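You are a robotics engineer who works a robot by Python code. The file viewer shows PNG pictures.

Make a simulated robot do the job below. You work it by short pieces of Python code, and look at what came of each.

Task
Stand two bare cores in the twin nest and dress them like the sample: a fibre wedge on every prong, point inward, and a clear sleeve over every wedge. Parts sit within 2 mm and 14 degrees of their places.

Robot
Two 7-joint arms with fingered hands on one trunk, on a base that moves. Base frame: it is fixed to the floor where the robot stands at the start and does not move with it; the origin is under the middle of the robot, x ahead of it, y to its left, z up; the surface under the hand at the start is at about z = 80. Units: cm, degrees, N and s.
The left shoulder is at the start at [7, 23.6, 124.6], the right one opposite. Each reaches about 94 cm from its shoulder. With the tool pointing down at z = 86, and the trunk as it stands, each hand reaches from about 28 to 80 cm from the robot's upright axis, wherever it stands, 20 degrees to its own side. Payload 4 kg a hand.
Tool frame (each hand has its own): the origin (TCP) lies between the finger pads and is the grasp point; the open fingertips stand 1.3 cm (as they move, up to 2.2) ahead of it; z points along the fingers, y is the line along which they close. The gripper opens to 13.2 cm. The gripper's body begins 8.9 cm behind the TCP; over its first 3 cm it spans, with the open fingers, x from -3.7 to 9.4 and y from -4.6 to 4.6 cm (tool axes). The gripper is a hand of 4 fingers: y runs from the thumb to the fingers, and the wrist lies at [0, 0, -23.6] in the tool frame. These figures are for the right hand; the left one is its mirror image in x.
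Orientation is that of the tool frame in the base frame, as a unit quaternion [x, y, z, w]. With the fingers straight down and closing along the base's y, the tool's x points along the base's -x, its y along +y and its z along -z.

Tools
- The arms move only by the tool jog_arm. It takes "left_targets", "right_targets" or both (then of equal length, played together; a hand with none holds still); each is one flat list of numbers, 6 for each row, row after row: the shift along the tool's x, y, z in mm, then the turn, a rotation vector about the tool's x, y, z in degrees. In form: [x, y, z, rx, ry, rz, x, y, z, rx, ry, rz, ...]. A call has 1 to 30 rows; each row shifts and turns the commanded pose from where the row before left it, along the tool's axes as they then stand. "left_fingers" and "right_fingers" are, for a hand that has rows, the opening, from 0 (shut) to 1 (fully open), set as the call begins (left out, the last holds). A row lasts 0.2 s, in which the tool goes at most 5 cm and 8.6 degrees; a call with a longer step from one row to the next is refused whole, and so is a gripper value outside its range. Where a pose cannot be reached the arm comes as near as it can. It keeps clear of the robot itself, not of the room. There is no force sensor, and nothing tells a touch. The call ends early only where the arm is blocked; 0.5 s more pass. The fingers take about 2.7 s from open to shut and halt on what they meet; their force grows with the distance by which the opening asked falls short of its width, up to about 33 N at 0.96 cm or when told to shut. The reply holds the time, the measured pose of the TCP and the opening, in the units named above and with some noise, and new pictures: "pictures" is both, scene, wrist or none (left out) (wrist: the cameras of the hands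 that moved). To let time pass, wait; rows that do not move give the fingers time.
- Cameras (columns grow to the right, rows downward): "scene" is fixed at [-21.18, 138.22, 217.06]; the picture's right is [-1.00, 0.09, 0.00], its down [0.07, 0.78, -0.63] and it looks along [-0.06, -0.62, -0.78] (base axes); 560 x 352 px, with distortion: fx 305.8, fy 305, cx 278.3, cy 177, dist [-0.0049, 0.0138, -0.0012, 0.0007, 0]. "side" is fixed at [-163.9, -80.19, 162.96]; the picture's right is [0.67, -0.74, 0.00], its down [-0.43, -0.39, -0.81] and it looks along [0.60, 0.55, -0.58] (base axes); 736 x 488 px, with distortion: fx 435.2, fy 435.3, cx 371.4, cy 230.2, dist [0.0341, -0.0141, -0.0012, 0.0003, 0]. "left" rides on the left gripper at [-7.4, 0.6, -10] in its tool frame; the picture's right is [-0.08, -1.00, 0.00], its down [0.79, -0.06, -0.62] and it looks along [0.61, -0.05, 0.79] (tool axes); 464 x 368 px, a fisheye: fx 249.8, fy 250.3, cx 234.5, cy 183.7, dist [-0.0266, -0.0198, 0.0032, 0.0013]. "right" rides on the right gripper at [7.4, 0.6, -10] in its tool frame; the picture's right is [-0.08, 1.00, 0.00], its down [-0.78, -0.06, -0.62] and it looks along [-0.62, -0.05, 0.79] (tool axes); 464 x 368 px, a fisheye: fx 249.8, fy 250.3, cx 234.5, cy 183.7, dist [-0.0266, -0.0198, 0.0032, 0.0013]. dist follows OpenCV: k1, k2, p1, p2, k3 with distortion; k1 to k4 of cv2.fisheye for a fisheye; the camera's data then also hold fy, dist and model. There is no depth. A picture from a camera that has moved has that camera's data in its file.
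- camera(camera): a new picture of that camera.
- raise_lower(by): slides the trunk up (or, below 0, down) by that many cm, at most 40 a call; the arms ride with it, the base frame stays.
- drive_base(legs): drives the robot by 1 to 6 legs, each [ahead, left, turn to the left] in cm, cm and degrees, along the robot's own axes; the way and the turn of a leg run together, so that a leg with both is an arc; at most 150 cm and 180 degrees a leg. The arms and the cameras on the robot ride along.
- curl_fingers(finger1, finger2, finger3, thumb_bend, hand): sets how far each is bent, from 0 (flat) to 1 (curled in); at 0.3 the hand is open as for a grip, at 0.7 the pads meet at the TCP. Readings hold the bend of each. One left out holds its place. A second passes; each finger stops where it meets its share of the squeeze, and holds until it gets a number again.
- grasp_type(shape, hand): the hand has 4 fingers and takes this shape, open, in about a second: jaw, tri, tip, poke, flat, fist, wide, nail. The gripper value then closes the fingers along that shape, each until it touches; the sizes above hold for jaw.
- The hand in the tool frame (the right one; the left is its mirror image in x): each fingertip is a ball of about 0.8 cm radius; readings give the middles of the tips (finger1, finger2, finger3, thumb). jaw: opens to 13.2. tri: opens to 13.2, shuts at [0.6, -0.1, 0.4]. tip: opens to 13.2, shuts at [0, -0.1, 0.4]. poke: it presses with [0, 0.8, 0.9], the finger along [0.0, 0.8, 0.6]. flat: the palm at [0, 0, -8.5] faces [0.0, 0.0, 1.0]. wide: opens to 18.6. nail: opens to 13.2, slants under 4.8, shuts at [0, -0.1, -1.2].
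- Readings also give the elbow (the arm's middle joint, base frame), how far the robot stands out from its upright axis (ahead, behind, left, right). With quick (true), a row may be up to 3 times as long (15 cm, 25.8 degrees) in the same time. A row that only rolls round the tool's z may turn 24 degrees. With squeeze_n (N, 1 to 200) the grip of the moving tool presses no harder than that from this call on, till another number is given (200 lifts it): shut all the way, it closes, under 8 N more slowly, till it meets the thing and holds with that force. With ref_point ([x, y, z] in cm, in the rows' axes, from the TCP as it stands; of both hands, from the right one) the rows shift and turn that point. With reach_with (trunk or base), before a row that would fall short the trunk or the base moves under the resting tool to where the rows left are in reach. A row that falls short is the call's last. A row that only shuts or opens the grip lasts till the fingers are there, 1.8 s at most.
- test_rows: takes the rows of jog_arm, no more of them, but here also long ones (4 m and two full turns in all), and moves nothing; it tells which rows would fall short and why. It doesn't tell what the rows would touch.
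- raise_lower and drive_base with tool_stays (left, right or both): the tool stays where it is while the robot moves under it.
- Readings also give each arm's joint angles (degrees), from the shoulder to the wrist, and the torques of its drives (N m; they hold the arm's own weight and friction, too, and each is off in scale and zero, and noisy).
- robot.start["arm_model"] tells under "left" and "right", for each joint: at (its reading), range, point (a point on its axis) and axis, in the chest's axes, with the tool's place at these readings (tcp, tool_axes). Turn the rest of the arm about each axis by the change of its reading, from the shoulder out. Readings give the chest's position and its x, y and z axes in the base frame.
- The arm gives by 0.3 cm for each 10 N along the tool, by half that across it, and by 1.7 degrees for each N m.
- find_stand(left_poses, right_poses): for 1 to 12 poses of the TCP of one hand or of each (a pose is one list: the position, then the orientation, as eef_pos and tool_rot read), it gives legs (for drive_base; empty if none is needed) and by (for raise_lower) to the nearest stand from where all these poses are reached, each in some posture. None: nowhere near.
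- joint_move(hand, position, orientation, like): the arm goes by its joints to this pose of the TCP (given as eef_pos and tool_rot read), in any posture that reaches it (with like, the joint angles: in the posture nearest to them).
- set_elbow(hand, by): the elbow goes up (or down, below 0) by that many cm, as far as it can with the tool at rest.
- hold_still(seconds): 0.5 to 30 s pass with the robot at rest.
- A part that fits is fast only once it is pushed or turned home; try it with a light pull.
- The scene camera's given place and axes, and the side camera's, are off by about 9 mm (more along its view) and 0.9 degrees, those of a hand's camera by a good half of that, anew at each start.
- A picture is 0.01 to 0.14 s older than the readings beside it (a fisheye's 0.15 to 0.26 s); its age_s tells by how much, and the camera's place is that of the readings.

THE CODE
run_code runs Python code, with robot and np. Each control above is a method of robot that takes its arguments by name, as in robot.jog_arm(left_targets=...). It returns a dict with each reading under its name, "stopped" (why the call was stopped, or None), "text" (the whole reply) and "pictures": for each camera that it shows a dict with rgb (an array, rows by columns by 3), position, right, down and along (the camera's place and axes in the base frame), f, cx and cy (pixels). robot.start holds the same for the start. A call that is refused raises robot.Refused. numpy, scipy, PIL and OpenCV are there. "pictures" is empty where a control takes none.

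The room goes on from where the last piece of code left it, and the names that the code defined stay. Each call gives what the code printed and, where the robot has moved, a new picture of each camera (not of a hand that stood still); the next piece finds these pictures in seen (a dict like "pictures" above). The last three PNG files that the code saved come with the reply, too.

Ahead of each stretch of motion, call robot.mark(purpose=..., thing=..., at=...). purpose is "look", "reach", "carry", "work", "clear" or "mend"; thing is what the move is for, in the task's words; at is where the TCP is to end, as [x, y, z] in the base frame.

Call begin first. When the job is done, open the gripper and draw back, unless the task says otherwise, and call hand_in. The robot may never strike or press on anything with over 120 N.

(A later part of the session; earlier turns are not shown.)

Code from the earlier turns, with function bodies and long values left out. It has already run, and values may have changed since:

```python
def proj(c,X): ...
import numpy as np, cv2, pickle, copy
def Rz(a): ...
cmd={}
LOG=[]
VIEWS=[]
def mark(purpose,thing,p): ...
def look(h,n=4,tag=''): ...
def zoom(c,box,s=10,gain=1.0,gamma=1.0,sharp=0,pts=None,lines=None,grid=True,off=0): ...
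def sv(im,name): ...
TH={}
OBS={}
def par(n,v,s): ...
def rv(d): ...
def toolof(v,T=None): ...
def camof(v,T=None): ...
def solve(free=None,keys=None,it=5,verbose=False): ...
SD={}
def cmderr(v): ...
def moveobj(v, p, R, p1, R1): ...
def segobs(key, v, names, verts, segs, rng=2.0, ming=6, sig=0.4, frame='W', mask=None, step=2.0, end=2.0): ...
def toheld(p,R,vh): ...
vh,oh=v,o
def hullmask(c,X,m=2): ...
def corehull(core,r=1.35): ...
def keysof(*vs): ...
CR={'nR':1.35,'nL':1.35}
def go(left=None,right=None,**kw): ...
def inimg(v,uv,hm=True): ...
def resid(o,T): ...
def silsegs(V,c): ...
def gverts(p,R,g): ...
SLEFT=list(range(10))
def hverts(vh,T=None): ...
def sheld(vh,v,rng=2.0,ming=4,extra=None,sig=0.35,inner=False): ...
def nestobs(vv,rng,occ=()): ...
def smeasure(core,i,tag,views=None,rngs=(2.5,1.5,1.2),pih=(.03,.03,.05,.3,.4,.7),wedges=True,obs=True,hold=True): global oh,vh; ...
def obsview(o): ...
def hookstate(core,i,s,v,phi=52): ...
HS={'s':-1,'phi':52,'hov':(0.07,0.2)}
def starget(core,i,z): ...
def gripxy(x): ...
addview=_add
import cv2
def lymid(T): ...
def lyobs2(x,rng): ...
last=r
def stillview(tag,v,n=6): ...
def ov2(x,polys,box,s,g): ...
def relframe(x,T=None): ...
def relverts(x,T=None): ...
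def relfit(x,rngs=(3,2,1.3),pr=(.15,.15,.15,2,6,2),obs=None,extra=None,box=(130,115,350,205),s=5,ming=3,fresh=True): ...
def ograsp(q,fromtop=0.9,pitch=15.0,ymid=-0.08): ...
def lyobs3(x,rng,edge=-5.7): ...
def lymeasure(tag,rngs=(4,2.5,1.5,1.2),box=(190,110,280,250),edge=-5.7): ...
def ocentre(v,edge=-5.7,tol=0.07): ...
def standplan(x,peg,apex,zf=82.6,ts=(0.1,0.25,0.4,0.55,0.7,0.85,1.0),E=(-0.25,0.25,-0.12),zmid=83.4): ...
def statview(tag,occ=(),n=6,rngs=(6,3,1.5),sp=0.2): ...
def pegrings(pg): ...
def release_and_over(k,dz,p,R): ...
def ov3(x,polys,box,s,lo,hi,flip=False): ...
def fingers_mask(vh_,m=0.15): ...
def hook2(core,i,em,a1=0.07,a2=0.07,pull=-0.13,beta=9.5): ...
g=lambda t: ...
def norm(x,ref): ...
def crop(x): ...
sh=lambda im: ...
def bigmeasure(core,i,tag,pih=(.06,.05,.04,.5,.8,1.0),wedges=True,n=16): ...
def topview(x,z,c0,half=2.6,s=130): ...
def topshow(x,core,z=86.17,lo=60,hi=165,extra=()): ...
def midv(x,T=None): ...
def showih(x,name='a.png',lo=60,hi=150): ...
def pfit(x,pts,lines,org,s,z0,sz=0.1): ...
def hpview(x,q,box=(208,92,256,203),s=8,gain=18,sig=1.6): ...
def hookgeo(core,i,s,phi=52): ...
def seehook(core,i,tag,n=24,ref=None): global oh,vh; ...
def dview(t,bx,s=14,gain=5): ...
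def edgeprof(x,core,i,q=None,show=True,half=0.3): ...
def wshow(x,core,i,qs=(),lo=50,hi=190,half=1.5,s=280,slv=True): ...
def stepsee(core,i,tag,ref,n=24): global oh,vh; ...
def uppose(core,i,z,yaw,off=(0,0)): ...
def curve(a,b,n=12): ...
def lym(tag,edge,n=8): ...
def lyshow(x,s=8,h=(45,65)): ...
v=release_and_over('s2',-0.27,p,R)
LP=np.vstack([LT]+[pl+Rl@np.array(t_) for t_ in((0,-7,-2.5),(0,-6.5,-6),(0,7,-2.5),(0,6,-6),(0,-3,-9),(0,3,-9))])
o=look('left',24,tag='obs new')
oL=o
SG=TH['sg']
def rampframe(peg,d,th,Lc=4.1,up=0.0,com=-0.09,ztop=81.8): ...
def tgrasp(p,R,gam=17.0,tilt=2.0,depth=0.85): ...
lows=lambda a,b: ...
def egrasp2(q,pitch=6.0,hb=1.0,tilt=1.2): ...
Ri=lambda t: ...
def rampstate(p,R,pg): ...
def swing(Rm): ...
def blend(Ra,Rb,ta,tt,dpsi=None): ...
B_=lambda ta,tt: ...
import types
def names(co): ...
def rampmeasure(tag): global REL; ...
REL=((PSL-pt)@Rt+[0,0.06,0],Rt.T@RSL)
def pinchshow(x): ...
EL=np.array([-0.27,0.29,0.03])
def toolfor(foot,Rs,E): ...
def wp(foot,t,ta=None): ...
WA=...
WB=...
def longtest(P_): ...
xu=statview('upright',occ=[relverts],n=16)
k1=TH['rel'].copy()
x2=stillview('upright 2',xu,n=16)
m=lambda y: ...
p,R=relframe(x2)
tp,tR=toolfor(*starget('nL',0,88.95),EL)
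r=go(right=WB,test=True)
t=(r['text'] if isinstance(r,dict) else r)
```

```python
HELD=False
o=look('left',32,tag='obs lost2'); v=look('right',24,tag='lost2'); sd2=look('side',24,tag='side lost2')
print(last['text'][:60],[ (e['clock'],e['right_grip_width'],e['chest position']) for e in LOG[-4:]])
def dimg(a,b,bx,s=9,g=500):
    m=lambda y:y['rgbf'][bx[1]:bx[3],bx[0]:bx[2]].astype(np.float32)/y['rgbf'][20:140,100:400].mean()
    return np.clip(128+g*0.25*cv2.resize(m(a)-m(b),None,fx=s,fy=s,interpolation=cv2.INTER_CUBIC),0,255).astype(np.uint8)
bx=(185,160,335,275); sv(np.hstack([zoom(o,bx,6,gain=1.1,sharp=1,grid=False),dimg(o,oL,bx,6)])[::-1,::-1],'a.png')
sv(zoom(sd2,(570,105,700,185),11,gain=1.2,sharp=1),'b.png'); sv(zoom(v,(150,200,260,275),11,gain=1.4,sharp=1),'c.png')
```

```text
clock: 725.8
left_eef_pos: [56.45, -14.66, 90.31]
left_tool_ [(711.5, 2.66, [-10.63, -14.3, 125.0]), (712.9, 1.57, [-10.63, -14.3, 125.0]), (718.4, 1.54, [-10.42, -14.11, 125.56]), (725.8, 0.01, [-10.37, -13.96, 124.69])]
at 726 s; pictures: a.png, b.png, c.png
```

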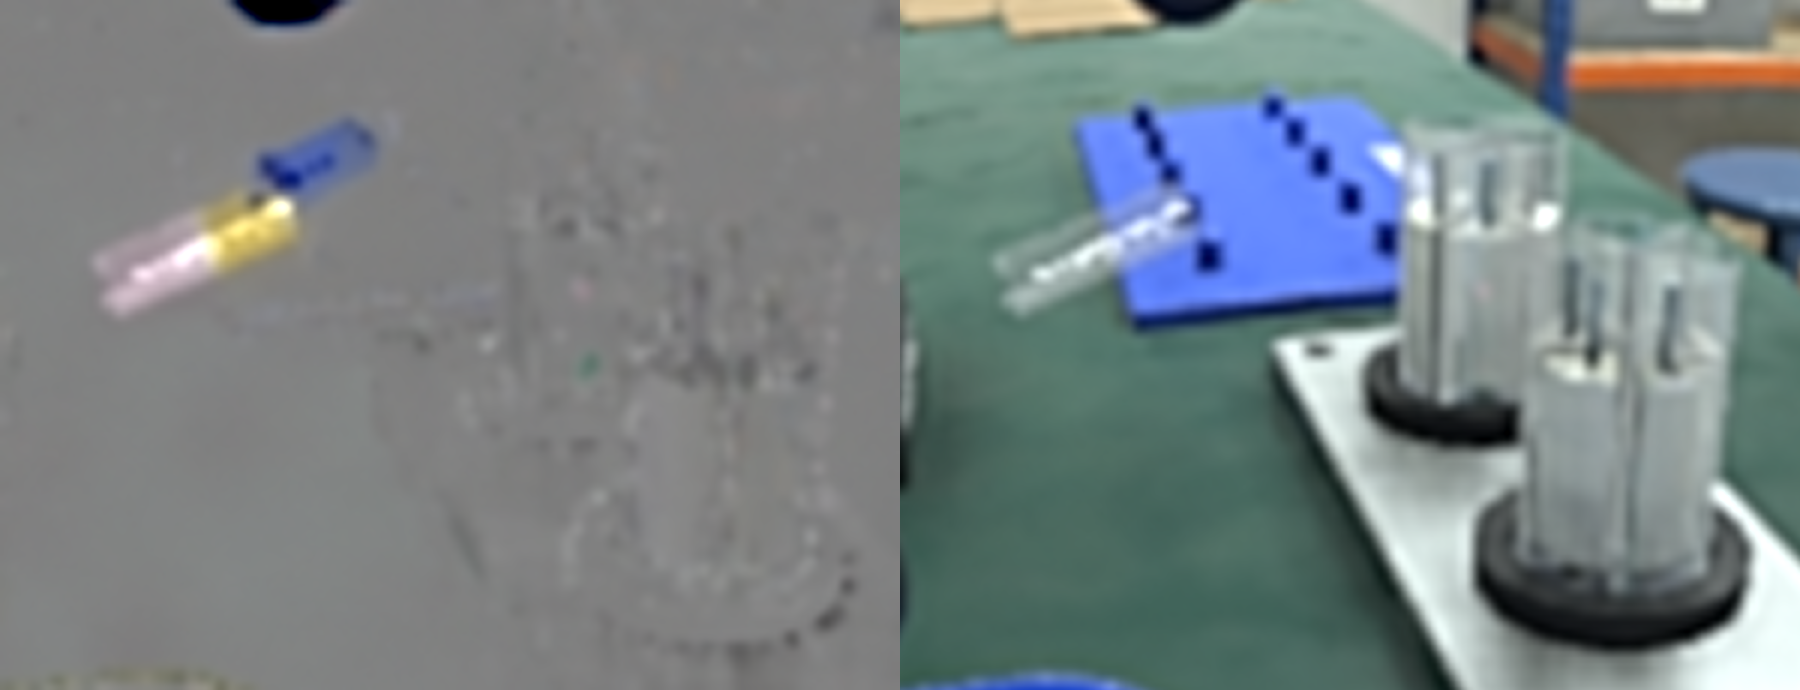

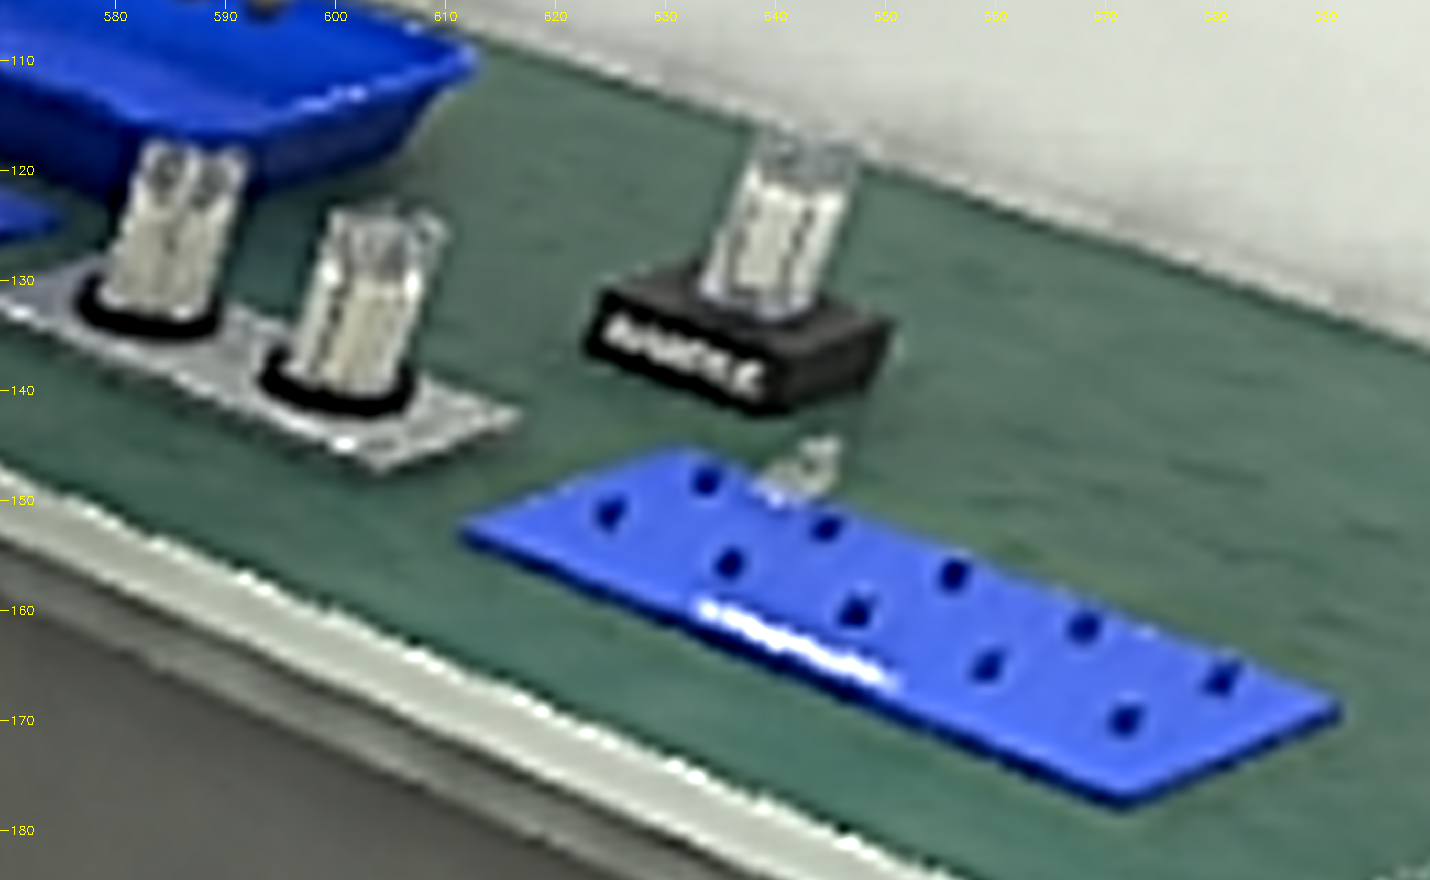

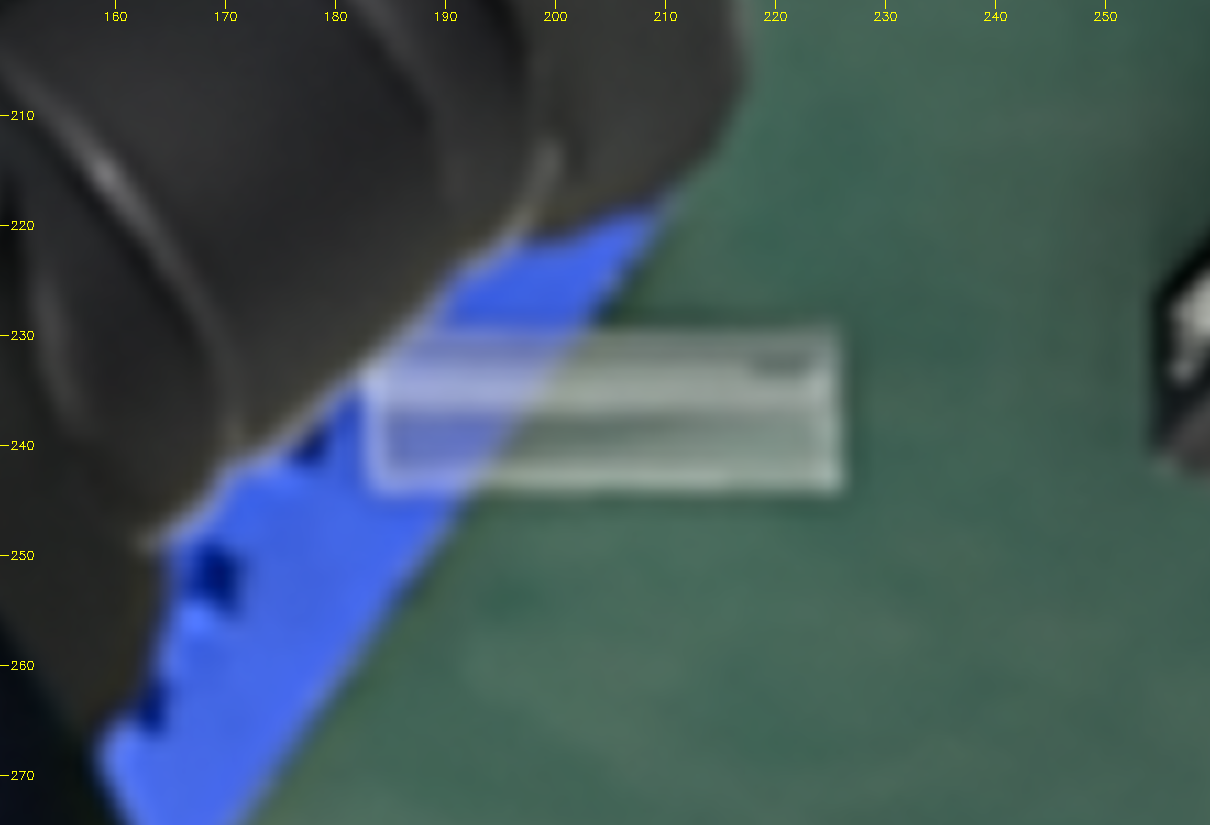

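```python
addview(v,0.2,0.15); obsview(o)
for rng in(5,3,1.5): nestobs(v,rng); solve(['v%d'%v['id']],keysof(v))
nestobs(o,1.5); solve(['v%d'%o['id']],keysof(o))
for kk in keysof(v,o): OBS.pop(kk)
def freeframe(q):
    """centre xyz, yaw of the axis, roll, slope"""
    ax=Rz(q[3])[:,0]; sd_=Rz(q[3])[:,1]; a=np.radians(q[4]); X=np.cos(a)*np.array([0,0,1.])+np.sin(a)*sd_; R=rv(-q[5]*sd_)@np.c_[X,np.cross(ax,X),ax]
    return q[:3]-R[:,2]*SG[4]/2,R
fv=lambda T:gverts(*freeframe(T['fr']),SG)
def freefit(views,q0,sds,rngs=(4,2.5,1.5,1.2),ming=2.5):
    par('fr',np.array(q0,float),list(sds))
    for rng in rngs:
        for y in views:
            fm=fingers_mask(y,0.15); segobs('frs',y,['fr'],fv,silsegs(fv(TH),camof(y)),rng,ming,0.35,mask=lambda X,uv,c:(~inimg(y,uv,hm=True))|fm(X,uv,c),step=1.5)
        ks=[k for k in keysof(*views) if k[1]=='frs']; solve(['fr'],ks,it=4)
    rr=np.concatenate([resid(OBS[kk],TH) for kk in ks]); [OBS.pop(kk) for kk in ks]; return TH['fr'].copy(),len(rr),float(np.sqrt(np.minimum(rr**2,2).mean()))
def frshow(y,s=10,h=(32,22),q=None):
    V=gverts(*freeframe(TH['fr'] if q is None else q),SG); u=proj(camof(y),V.mean(0)).round().astype(int); bx=(u[0]-h[0],u[1]-h[1],u[0]+h[0],u[1]+h[1])
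    L=[proj(camof(y),np.vstack([V[:7],V[:1]])),proj(camof(y),np.vstack([V[7:],V[7:8]]))]+[proj(camof(y),curve(V[j],V[j+7])) for j in(0,1,2,6)]
    return zoom(y,bx,s,gain=1.3,sharp=1,lines=L,grid=False)
from scipy.optimize import least_squares
f_=lambda P:np.r_[(proj(camof(v),P.reshape(2,3))-[[183.5,237],[226,237]]).ravel(),(proj(camof(o),P.reshape(2,3))-[[288,240.5],[317.5,228]]).ravel()]
e=least_squares(f_,[6,-20,81.5,12,-17,80.8]); P_=e.x.reshape(2,3); print(P_.round(2),np.linalg.norm(P_[0]-P_[1]),e.fun.round(1))
c0=P_.mean(0); yw=np.degrees(np.arctan2(*(P_[0]-P_[1])[[1,0]]))%360; ims=[]
for roll in(19,-19,125,-125):
    q,n,rm=freefit([v,o],np.r_[c0,yw,roll,10],[.4,.4,.3,5,1.5,3]); V=fv(TH); print(roll,q.round(2),n,'rms %.2f'%rm,'low',V[:,2].min().round(2)); ims.append(np.hstack([frshow(v,8),frshow(o,8)]))
sv(np.vstack([np.hstack(ims[:2]),np.hstack(ims[2:])]),'a.png')
```

```text
[[  5.41 -19.52  82.34]
 [ 11.6  -17.52  81.08]] 6.624850372989477 [ 0.2  0.4  0.3  0.5 -0.5 -0.4 -0.5 -0.4]
19 [  8.53 -19.14  81.45 200.16  20.24   9.89] 110 rms 0.62 low 79.96
-19 [  8.24 -18.33  81.91 195.67 -18.05  12.15] 99 rms 0.42 low 80.31
125 [  8.41 -18.9   81.35 197.65 128.13  11.07] 103 rms 0.38 low 80.03
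-125 [   8.59  -19.39   81.29  199.27 -124.73   10.58] 106 rms 0.54 low 80.02
at 726 s; pictures: none, as the robot has not moved
```

```python
print([im_.shape for im_ in ims]); A=np.vstack([np.hstack(ims[:2]),np.hstack(ims[2:])]); print(A.shape); sv(cv2.resize(A,None,fx=0.9,fy=0.9,interpolation=cv2.INTER_AREA),'b.png'); sv(zoom(o,(280,215,326,250),20,gain=1.1,sharp=1),'c.png')
```

```text
[(352, 1024, 3), (352, 1024, 3), (352, 1024, 3), (352, 1024, 3)]
(704, 2048, 3)
at 726 s; pictures: b.png, c.png
```

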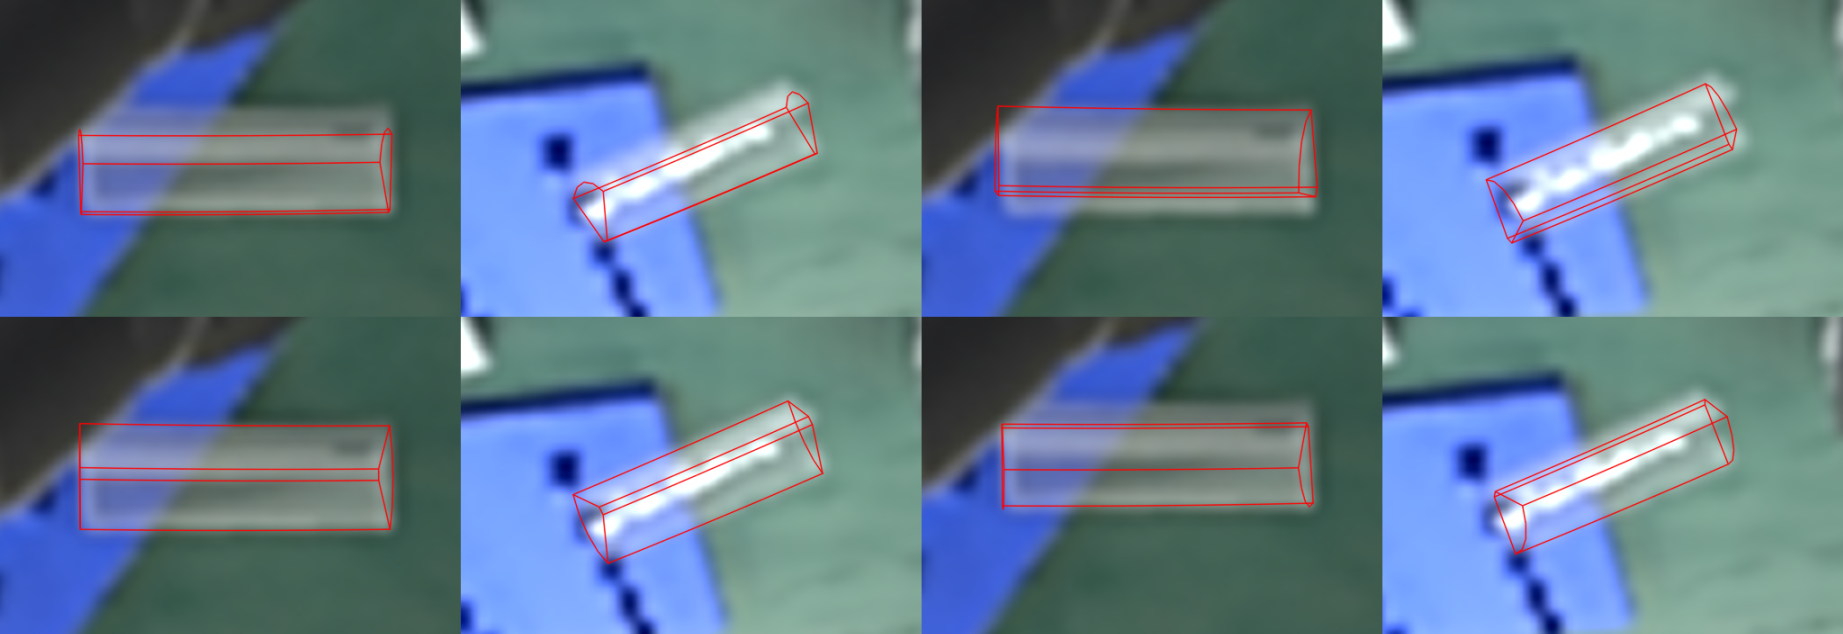

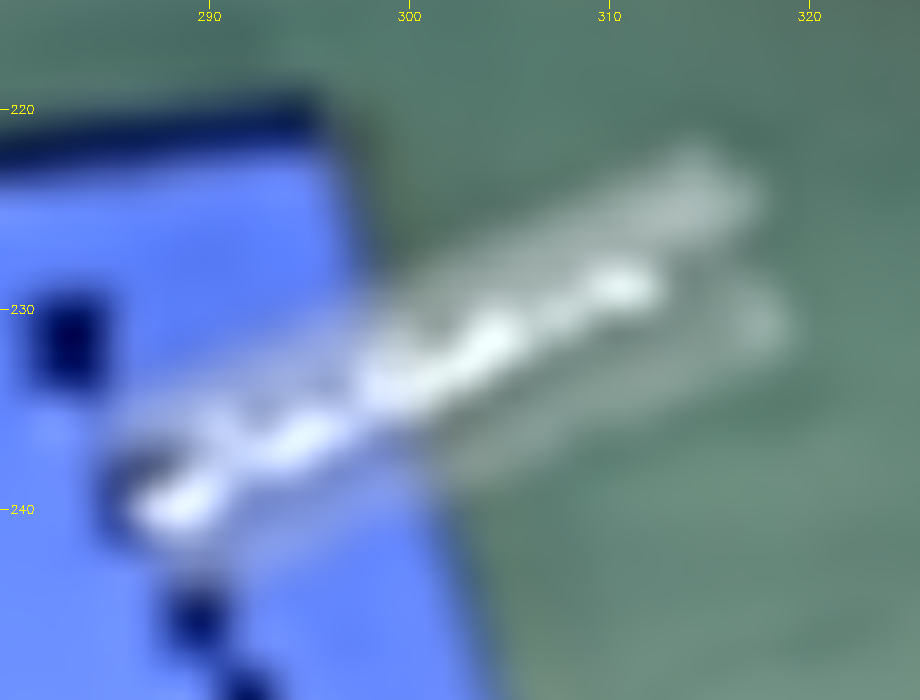

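```python
q,n,rm=freefit([v,o],[8.41,-18.9,81.35,197.65,128,11],[.2,.2,.2,3,2,2]); print(q,rm); FRQ=q.copy()
print([k for k in TH if not (k[0]=='v' and k[1:].isdigit())])
xs_=[y for y in VIEWS if y['tag']=='on peg4'][-1]
def topmap(y,z,c0,half=9,s=45):
    im,f=topview(y,z,np.array(c0),half=half,s=s); A=np.clip(im*2.0,0,255).astype(np.uint8).copy()
    for gx in range(int(c0[0]-half)+1,int(c0[0]+half)+1):
        for gy in range(int(c0[1]-half)+1,int(c0[1]+half)+1):
            u_=f(np.array([[gx,gy,z]]))[0].round().astype(int); cv2.circle(A,tuple(u_.tolist()),1,(255,255,0),-1)
            if gx%3==0 and gy%3==0: cv2.putText(A,'%d,%d'%(gx,gy),tuple((u_+[3,-3]).tolist()),0,0.38,(255,255,0),1)
    return A
sv(np.hstack([topmap(xs_,80.0,(16,-13)),topmap(xu,80.0,(16,-13))]),'a.png')
```

```text
[  8.406 -18.868  81.335 197.838 132.367  10.964] 0.388959588827345
['mleft', 'mright', 'plate', 'ring', 'rL', 'rR', 'matW', 'matS', 'fo', 'fr', 'wz', 'w0', 'w1', 'w2', 'w3', 'w4', 'w5', 'w6', 'w7', 'w8', 'w9', 'cg', 'cA', 'cB', 'hA', 'eb', 'hA2', 'hB', 'nR', 'nL', 'wg', 'ho', 'wgrid', 'ih', 'sq', 'pr', 'R1', 'L1', 'R3', 'sgrid', 'sg', 'sz', 's0', 's1', 's2', 's3', 's4', 's5', 's6', 's7', 's8', 's9', 'rb', 'wall', 'sb', 'zw', 'qnR0', 'qnR1', 'qnR2', 'qnR3', 'qnR4', 'qnL0', 'qnL1', 'qnL2', 'qnL3', 'qnL4', 's6up', 't6', 'ly', 'rel']
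at 726 s; pictures: a.png
```

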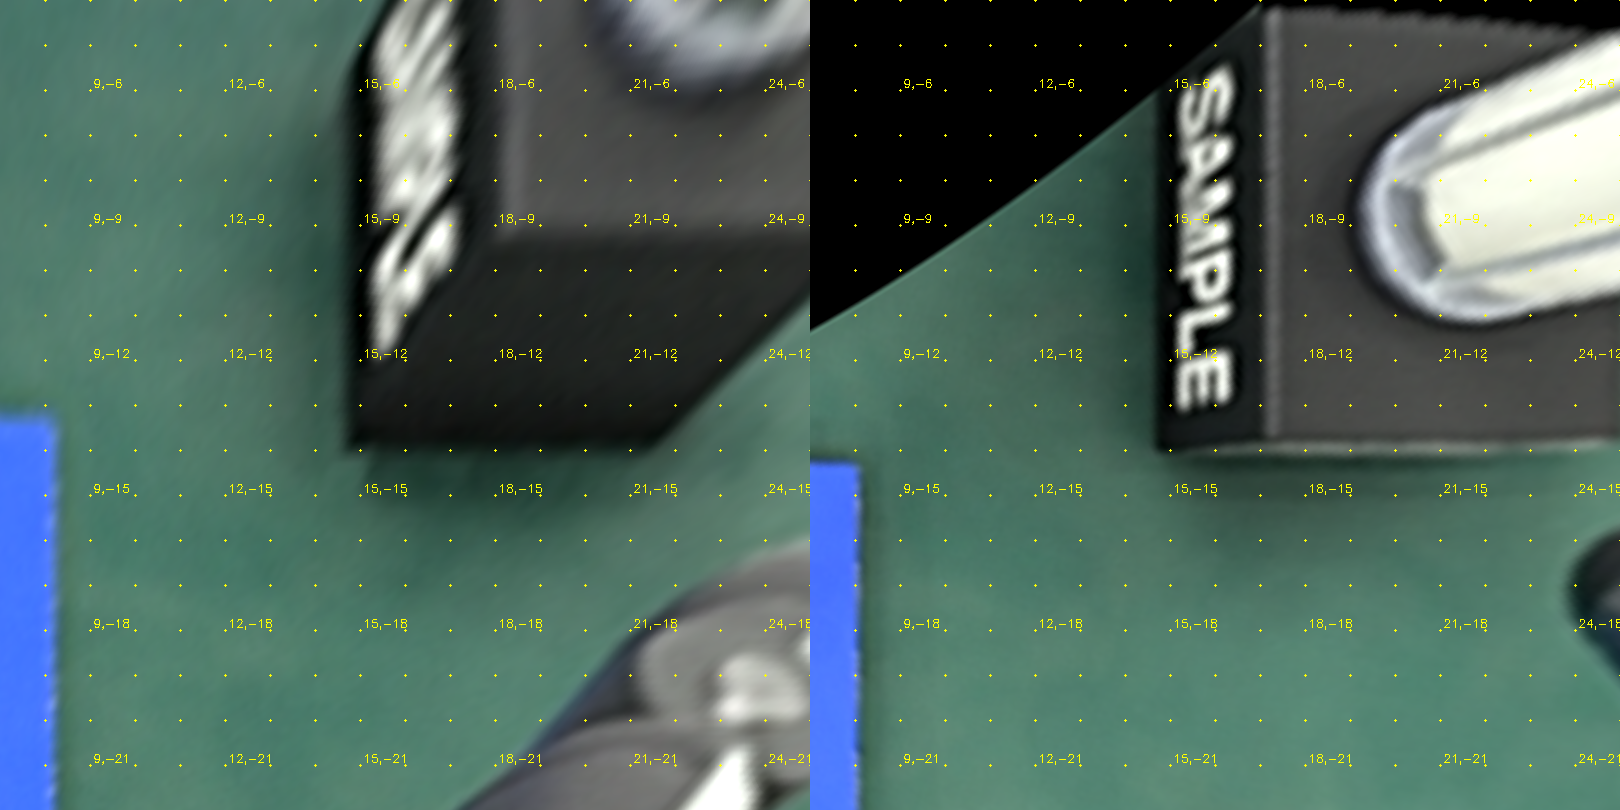

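```python
def consts(co):
    s=set()
    for c_ in co.co_consts:
        if isinstance(c_,types.CodeType): s|=consts(c_)
        elif isinstance(c_,str): s.add(c_)
        elif isinstance(c_,(tuple,frozenset)): s|={t_ for t_ in c_ if isinstance(t_,str)}
    return s
for k_,f_ in list(globals().items()):
    if isinstance(f_,types.FunctionType) and f_.__globals__ is globals() and ({'fr','fo'}&consts(f_.__code__)): print(k_,{'fr','fo'}&consts(f_.__code__),f_.__code__.co_filename)
print(TH['fo'],[k for k in OBS if 'fr' in str(OBS[k].get('ps','')if isinstance(OBS[k],dict) else '')][:5],len(OBS)); print(consts(camof.__code__),consts(proj.__code__))
```

```text
tipfn {'fo', 'fr'} <string>
fingerobs {'fo', 'fr'} code15
fv {'fr'} code383
freefit {'fr'} code383
frshow {'fr'} code383
[-0.002  0.005  0.014  0.008  0.029 -0.016] [] 393
{'hand'} {'cx', 'fisheye', 'model', 'along', 'cy', 'fy', 'right', 'position', 'dist', 'f', 'down'}
at 726 s; pictures: none, as the robot has not moved
```

```python
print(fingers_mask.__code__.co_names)
def egrasp3(q,upf=0.15,upt=0.38,pitch=6.0):
    p,R=freeframe(q); I0=p-0.10*R[:,0]; Tm=I0-0.5*R[:,2]+[0,0,upt]; Fm=I0+(SG[4]+0.5)*R[:,2]+[0,0,upf]
    y=(Fm-Tm)/np.linalg.norm(Fm-Tm); z=np.array([0,0,-1.]); z=z-(z@y)*y; z/=np.linalg.norm(z); gR=np.c_[np.cross(y,z),y,z]@rv([-1.0,0,0])@rv([0,-pitch,0]); P=(Tm+Fm)/2
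    return P-gR@np.array([0.0,-0.15,0.46]),gR,P
gp,gR,PP=egrasp3(FRQ); print(gp,swing(gR),[(gp+gR@np.array(t_)).round(1) for t_ in((0,4.6,0.55),(0,-4.85,0.35),(0,-7.4,-4))])
hv=gp+[0,0,3.1]-np.array([-0.15,0.38,-0.05]); p0,R0=cmd['right']; B_=lambda t:blend(R0,gR,t,t,167)
W_=[(np.array([2.6,1.5,95.2]),B_(0.1),1.6),(np.array([3.5,-5.0,95.2]),B_(0.35),1.6),(np.array([5.5,-12.0,94.0]),B_(0.62),1.6),(np.array([7.6,-17.4,90.8]),B_(0.86),1.6),(hv+[0,0,2.2],B_(0.98),1.5),(hv,gR,1.0)]
for a,b,_ in W_:
    P_=np.array([a+b@np.array(f) for f in((0,4.7,0.5),(0,-4.9,0.4),(0,-7.4,-4.0),(2.3,10.2,-1.1),(-2.3,10.2,-1.1),(2.3,9.5,-5),(-2.3,9.5,-5))])
    cl=lambda cc,r_,zt:min(np.hypot(max(np.linalg.norm(f[:2]-cc)-r_,0),max(f[2]-zt,0)) for f in P_)-1.0
    print(a.round(1),'cores %.1f sample %.1f left hand %.1f'%(min(cl(TH['nL'][:2],2.05,88.3),cl(TH['nR'][:2],2.05,88.3)),cl(np.array([18.6,-9.6]),2.3,90.6),np.linalg.norm(P_[:,None]-(LP+[1.4,3.9,0])[None],axis=2).min()-2))
print(longtest(W_+[(gp,gR)]))
```

```text
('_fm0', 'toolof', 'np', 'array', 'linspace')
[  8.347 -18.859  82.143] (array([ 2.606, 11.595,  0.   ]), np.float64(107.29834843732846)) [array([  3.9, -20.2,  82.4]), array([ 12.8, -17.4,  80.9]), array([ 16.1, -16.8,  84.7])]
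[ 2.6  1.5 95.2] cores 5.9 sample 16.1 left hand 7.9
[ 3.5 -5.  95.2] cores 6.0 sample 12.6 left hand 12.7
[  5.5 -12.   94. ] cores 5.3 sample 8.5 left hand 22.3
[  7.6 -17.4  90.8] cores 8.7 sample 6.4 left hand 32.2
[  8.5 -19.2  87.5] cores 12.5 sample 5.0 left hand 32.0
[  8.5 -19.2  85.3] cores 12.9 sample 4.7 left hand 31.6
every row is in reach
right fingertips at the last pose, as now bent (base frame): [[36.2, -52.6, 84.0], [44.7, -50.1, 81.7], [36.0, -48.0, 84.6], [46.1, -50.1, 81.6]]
at 726 s; pictures: scene, side
```

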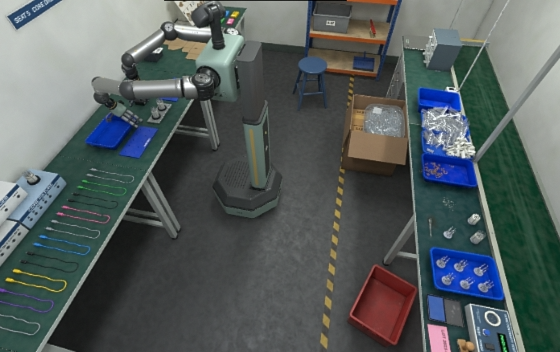

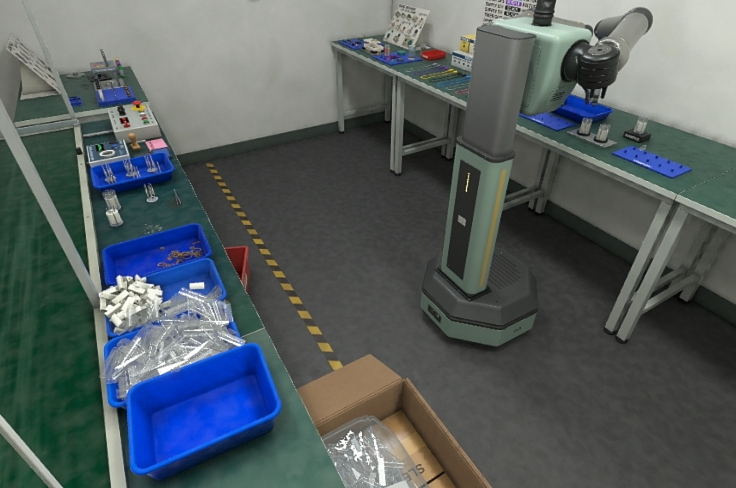

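```python
mark('mend','clear sleeve',gp); go(right=W_,rf=0.58,w=8.2,pad=2)
x=statview('pre ends4d',occ=[lambda x:gverts(*freeframe(FRQ),SG)],n=16)
q,n,rm=freefit([x],FRQ,[.2,.2,.15,2,4,1.5],rngs=(5,3,2,1.3)); print(q.round(2),n,rm,SD['fr'].round(2),fv(TH)[:7,2].min())
V=fv(TH); u=proj(camof(x),V.mean(0)).round().astype(int); sv(np.vstack([zoom(x,(u[0]-75,u[1]-32,u[0]+75,u[1]+32),8,gain=1.3,sharp=1,grid=False),frshow(x,8,(75,32))]),'a.png')
```

```text
right t 732.4 at [  8.43 -18.86  85.17] yaw 108.0 err [-0.07  0.38 -0.12] [-0.06  0.42  0.12] grip 7.72 q [95.9, 3.4, -140.6, 43.2, -63.4, 49.1, -64.2]
pre ends4d 49 rms 0.19 [ 0.028 -0.05  -0.071  0.031 -0.053  0.105] [0.05 0.03 0.05 0.07 0.13 0.11] cmderr [-0.222  0.528 -0.138] [0.031 0.382 0.131]
[  8.43 -18.92  81.21 199.09 128.87  12.52] 178 0.17494111615635646 [0.01 0.01 0.02 0.26 1.07 0.42] 79.80479226485882
at 733 s; pictures: scene, right, side, a.png
```

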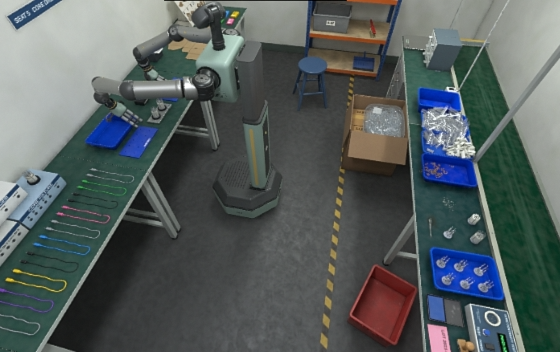

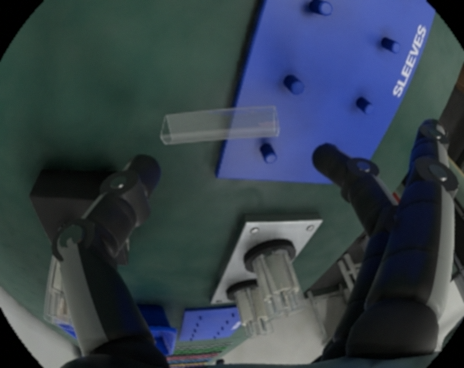

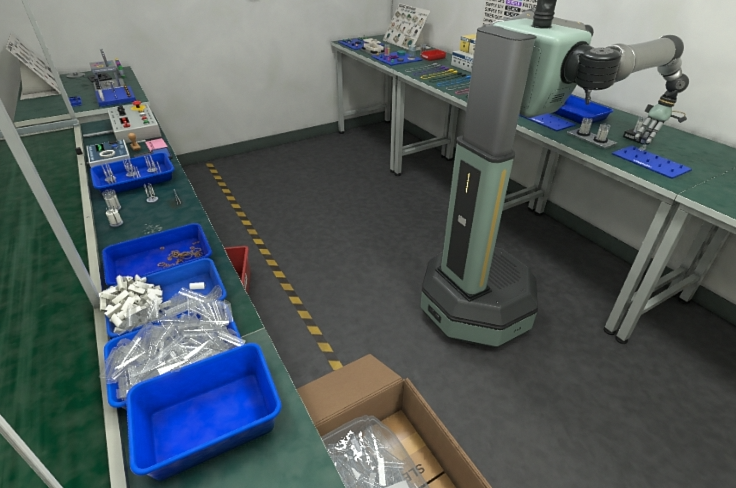

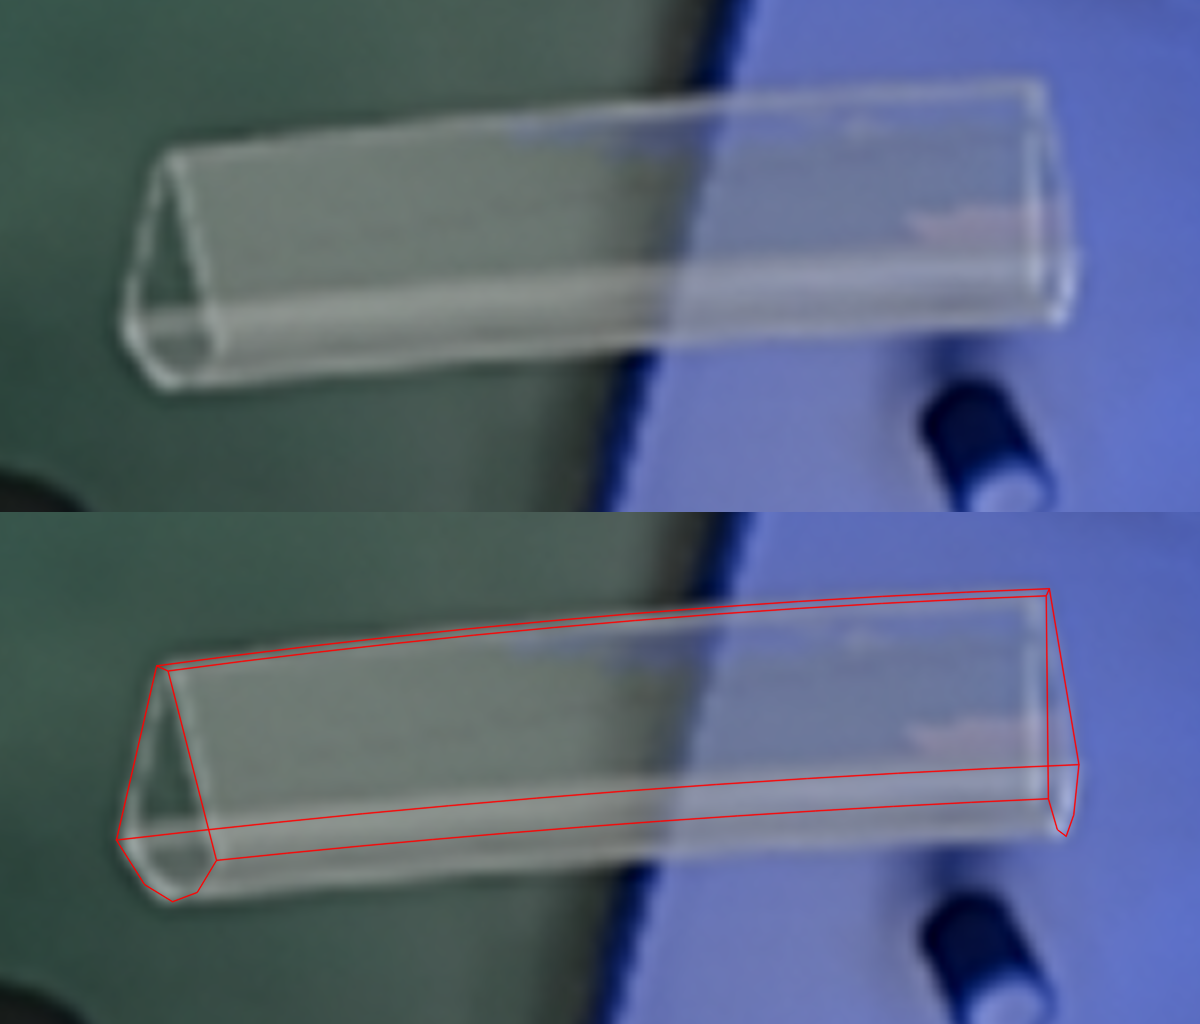

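```python
FRQ=q.copy(); gp,gR,PP=egrasp3(FRQ,upf=0.15,upt=0.42); print(gp,[(gp+gR@np.array(t_)).round(2) for t_ in np.array(last['right_fingertips'])[[1,3]]]); tq0=last['right_joint torques']
a,b=moveobj(x,*toolof(x),gp,gR); a=a+cmderr(x)[0]-np.array([-0.2,0.47,-0.1]); mark('mend','clear sleeve',gp)
go(right=[(a+2.0*-gR[:,2],b,0.9),(a-1.0*gR[:,2],b,0.8),(a,b,0.45)],ease=False,pad=2)
def endmeasure(tag):
    global REL
    x=statview(tag,occ=[lambda x:gverts(*freeframe(FRQ),SG)],n=12); pt,Rt=toolof(x); p,R=freeframe(FRQ); REL=((p-pt)@Rt,Rt.T@R)
    relfit(x,rngs=(4,3,2,1.3),pr=(.1,.1,.08,0.7,1.5,0.7)); p,R=relframe(x); I0=p-0.1*R[:,0]; ft=[pt+Rt@np.array(t_) for t_ in np.array(last['right_fingertips'])[[3,1]]]
    sd_=np.cross(R[:,2],[0,0,1.]); sd_/=np.linalg.norm(sd_); up=np.cross(sd_,R[:,2])
    for nm,f in zip(('thumb','finger'),ft): d_=f-I0; print('   ',nm,'along %.2f side %.2f up %.2f z %.2f'%(d_@R[:,2],d_@sd_,d_@up,f[2]))
    print('   ',last['right_joint torques']); return x
x=endmeasure('at ends4d'); print(tq0)
```

```text
[  8.385 -18.904  82.037] [array([  3.98, -20.4 ,  82.39]), array([ 12.74, -17.36,  80.57])]
right t 734.5 at [  8.76 -18.93  82.26] yaw 109.1 err [0.18 0.45 0.12] [ 0.39 -0.62  0.12] grip 7.68 q [89.7, -0.3, -143.3, 32.8, -63.9, 51.9, -68.8]
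at ends4d 44 rms 0.21 [ 0.03  -0.049  0.1   -0.029  0.041  0.003] [0.05 0.04 0.05 0.07 0.12 0.12] cmderr [0.082 0.517 0.144] [ 0.409 -0.418  0.015]
rel [-0.    0.    0.02  0.56 -0.74  0.18] [0.01 0.   0.01 0.33 0.82 0.21] 209 rms 0.23
    thumb along -1.37 side -0.01 up 0.96 z 81.21
    finger along 7.95 side -0.08 up 0.36 z 82.56
    [30.82, 0.78, 1.46, -3.89, -0.3, -0.2, 0.08]
[36.57, 0.66, 2.95, -4.98, -0.42, 0.22, 0.09]
at 734 s; pictures: scene, right, side, g.png
```

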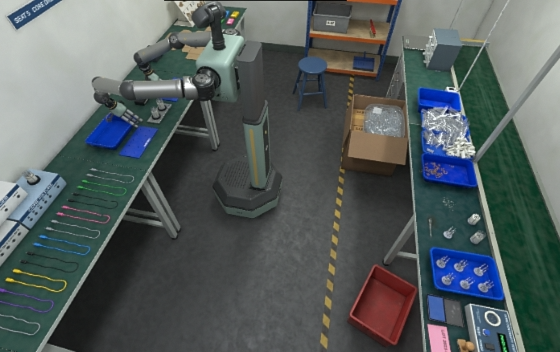

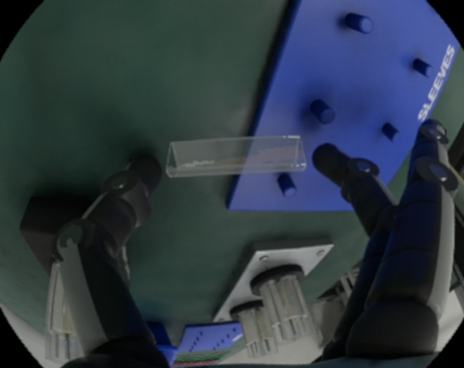

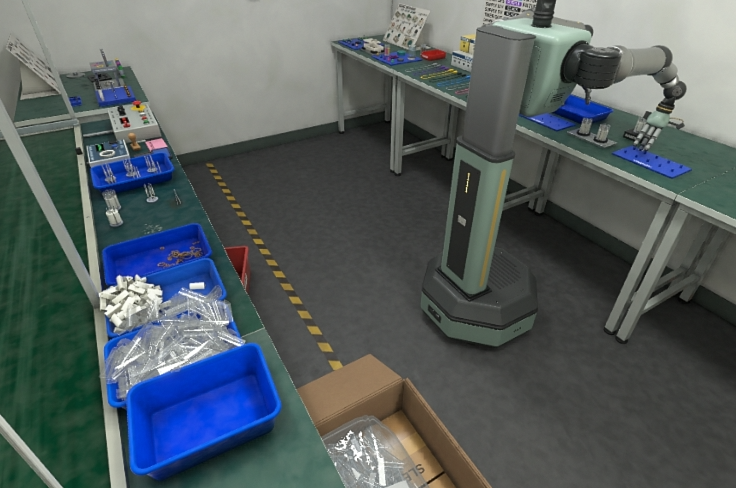

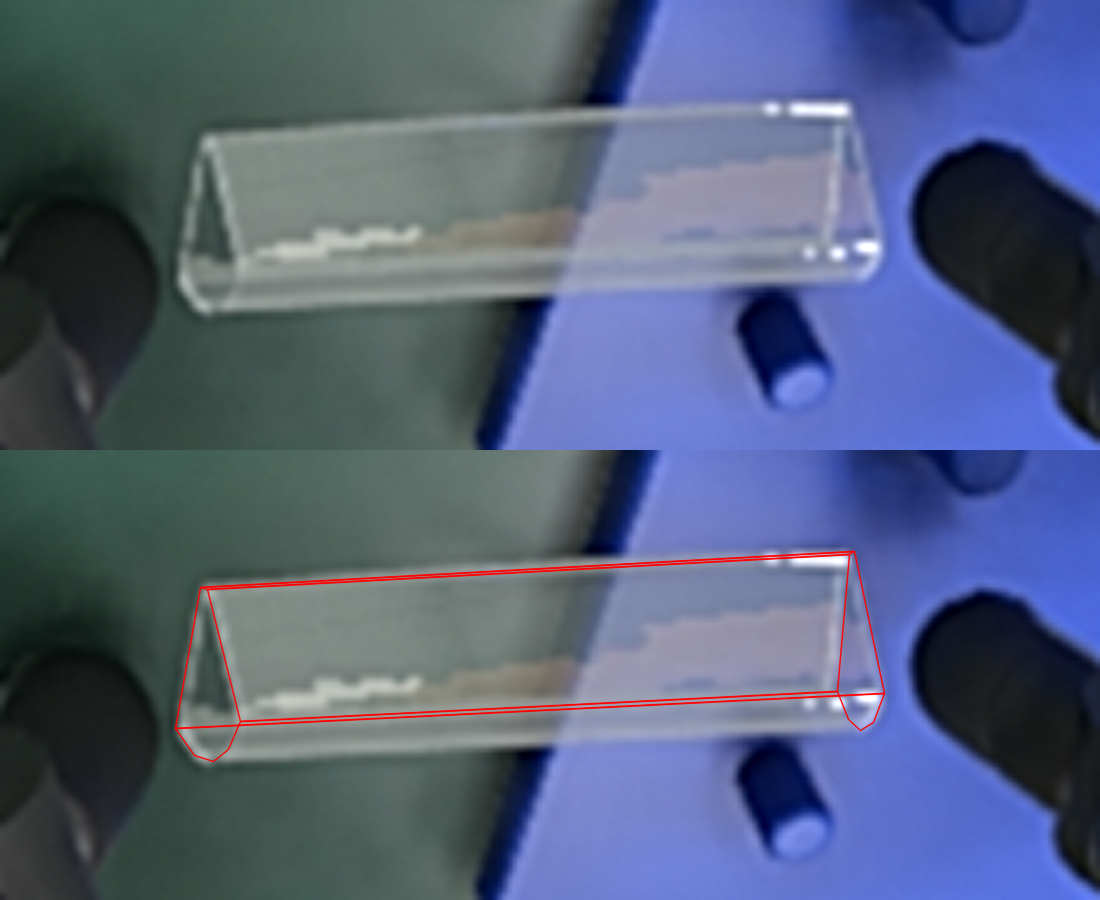

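```python
print(last['right_fingertips'],VIEWS[-2]['read']['right_fingertips']); keep_ih=TH['ih'].copy()
def ihfit(y,q0,pr,rngs=(4,2.5,1.5,1.2),mask=True):
    par('ih',np.array(q0,float),pr); cm=[hullmask(camof(y),corehull(n,2.05),1.5) for n in('nR','nL')] if mask else []
    for rng in rngs: sheld(y,y,rng,2.5,extra=(lambda X,uv,c:cm[0](uv)|cm[1](uv)) if mask else None); ks=[k for k in keysof(y) if k[1].startswith('ih')]; solve(['ih'],ks,it=4)
    [OBS.pop(k) for k in ks]; pt,Rt=toolof(y); V=(hverts(y)-pt)@Rt; f=lambda a,b:a+(b-a)*(0.42-a[2])/(b[2]-a[2])
    return TH['ih'].copy(),np.r_[f(V[:2].mean(0),V[7:9].mean(0))[:2],f(V[4],V[11])[:2],V[7:].mean(0)[2]]
ims=[]
for k in (215,289,317,333,349,367,393,439):
    y=VIEWS[k]; h=[z for z in VIEWS[k:k+9] if z['tag'].startswith('hover s')][0]
    q1,g1=ihfit(y,(0.0,-0.55,-6.2,-6,0,-89.5),[.1,.15,.05,3,3,5],mask=False); q2,g2=ihfit(h,q1,[.05,.08,.03,.8,.5,3])
    print(k,h['tag'],'grip',g1.round(2),'yaw %.1f'%q1[5],'-> hover',g2.round(2),'yaw %.1f'%q2[5])
    ims.append(np.vstack([zoom(z,(208,148,268,200),4,gain=1.6,sharp=1,grid=False) for z in(y,h)]))
sv(np.hstack(ims),'b.png'); TH['ih']=keep_ih
```

```text
[[2.27, 9.89, -0.92], [0.03, 4.63, 0.59], [-2.29, 10.19, -1.09], [-0.06, -4.7, 0.21]] [[2.27, 9.89, -0.92], [0.03, 4.63, 0.59], [-2.29, 10.19, -1.09], [0.02, -4.82, 0.51]]
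215 hover s nL2 grip [ 0.03 -0.81  0.07  1.02 -0.52] yaw -88.9 -> hover [ 0.04 -0.81  0.06  1.02 -0.54] yaw -89.3
289 hover s nL3 grip [ 0.09 -0.94  0.08  0.89 -0.58] yaw -90.3 -> hover [ 0.1  -0.92  0.08  0.91 -0.58] yaw -90.5
317 hover s nR2 grip [ 0.08 -0.91  0.05  0.92 -0.51] yaw -91.1 -> hover [ 0.09 -0.89  0.02  0.94 -0.5 ] yaw -92.0
333 hover s nR3 grip [ 0.11 -0.9   0.11  0.93 -0.42] yaw -90.1 -> hover [ 0.1  -0.9   0.12  0.93 -0.41] yaw -89.5
349 hover s nL4 grip [ 0.03 -0.9  -0.01  0.93 -0.51] yaw -91.4 -> hover [ 0.02 -0.87 -0.01  0.96 -0.54] yaw -90.9
367 hover s nR4 grip [ 0.03 -0.82  0.01  1.02 -0.49] yaw -90.8 -> hover [ 0.03 -0.81 -0.    1.03 -0.49] yaw -90.9
393 hover s nR0 grip [-0.08 -0.87 -0.18  0.96 -0.58] yaw -93.1 -> hover [-0.07 -0.87 -0.18  0.96 -0.62] yaw -93.4
439 hover s nR1 grip [ 0.02 -0.91 -0.01  0.92 -0.49] yaw -91.0 -> hover [-0.01 -0.9  -0.05  0.93 -0.46] yaw -91.3
at 734 s; pictures: b.png
```

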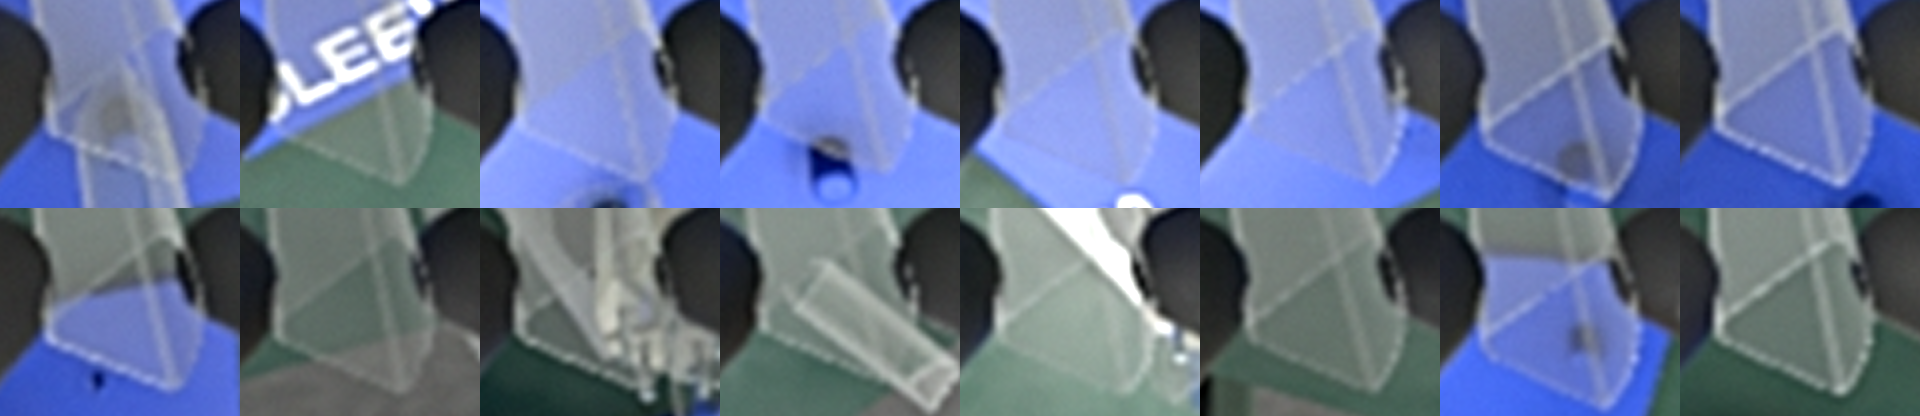

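```python
p,R=relframe(x); pt,Rt=toolof(x); p0,R0=cmd['right']; sd_=np.cross(R[:,2],[0,0,1.]); sd_/=np.linalg.norm(sd_); up=np.cross(sd_,R[:,2])
iC=max((2,6),key=lambda j:relverts(x)[j,2]); cdir=relverts(x)[iC]-(p-0.1*R[:,0]); print('corner side/up',cdir@sd_,cdir@up)
Dm=rv(-3.2*sd_); thumb=p0+R0@np.array([0,-4.8,0.35]); a=thumb+Dm@(p0-thumb)+[0,0,0.38]+sd_*(0.55*cdir@sd_/(cdir@up)*0.6+0.04)+0.1*R[:,2]*0; b=Dm@R0; print(a-p0,swing(b),np.degrees(np.arcsin(b[2,1])),np.degrees(np.arcsin(R0[2,1])))
go(right=[(a,b,0.3)],ease=False,w=2.5,pad=2); x=endmeasure('at ends4e'); print(last['right_fingertips'])
```

```text
corner side/up -0.43174529091005903 1.1156634814212572
[-0.032 -0.104  0.119] (array([2.961, 9.438, 0.   ]), np.float64(108.52776849541237)) 7.99358685380676 11.1935850247057
right t 735.5 at [  8.46 -19.08  82.09] yaw 109.2 err [-0.09  0.4  -0.17] [0.21 0.02 0.24] grip 7.72 q [91.6, 6.2, -133.0, 42.6, -64.8, 39.8, -68.1]
at ends4e 40 rms 0.19 [-0.01  -0.1   -0.039  0.049 -0.037  0.055] [0.05 0.04 0.05 0.07 0.12 0.12] cmderr [-0.134  0.376 -0.183] [0.237 0.052 0.294]
rel [ 0.02 -0.04 -0.01 -0.3  -1.65 -0.41] [0.01 0.   0.01 0.3  0.97 0.22] 206 rms 0.27
    thumb along -1.15 side -0.16 up 0.84 z 81.10
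    finger along 8.23 side -0.16 up -0.23 z 82.13
    [35.44, -0.04, 3.4, -4.52, -0.32, 0.31, 0.03]
[[2.27, 9.89, -0.92], [0.03, 4.63, 0.59], [-2.29, 10.19, -1.09], [-0.07, -4.8, 0.32]]
at 736 s; pictures: scene, right, side, g.png
```

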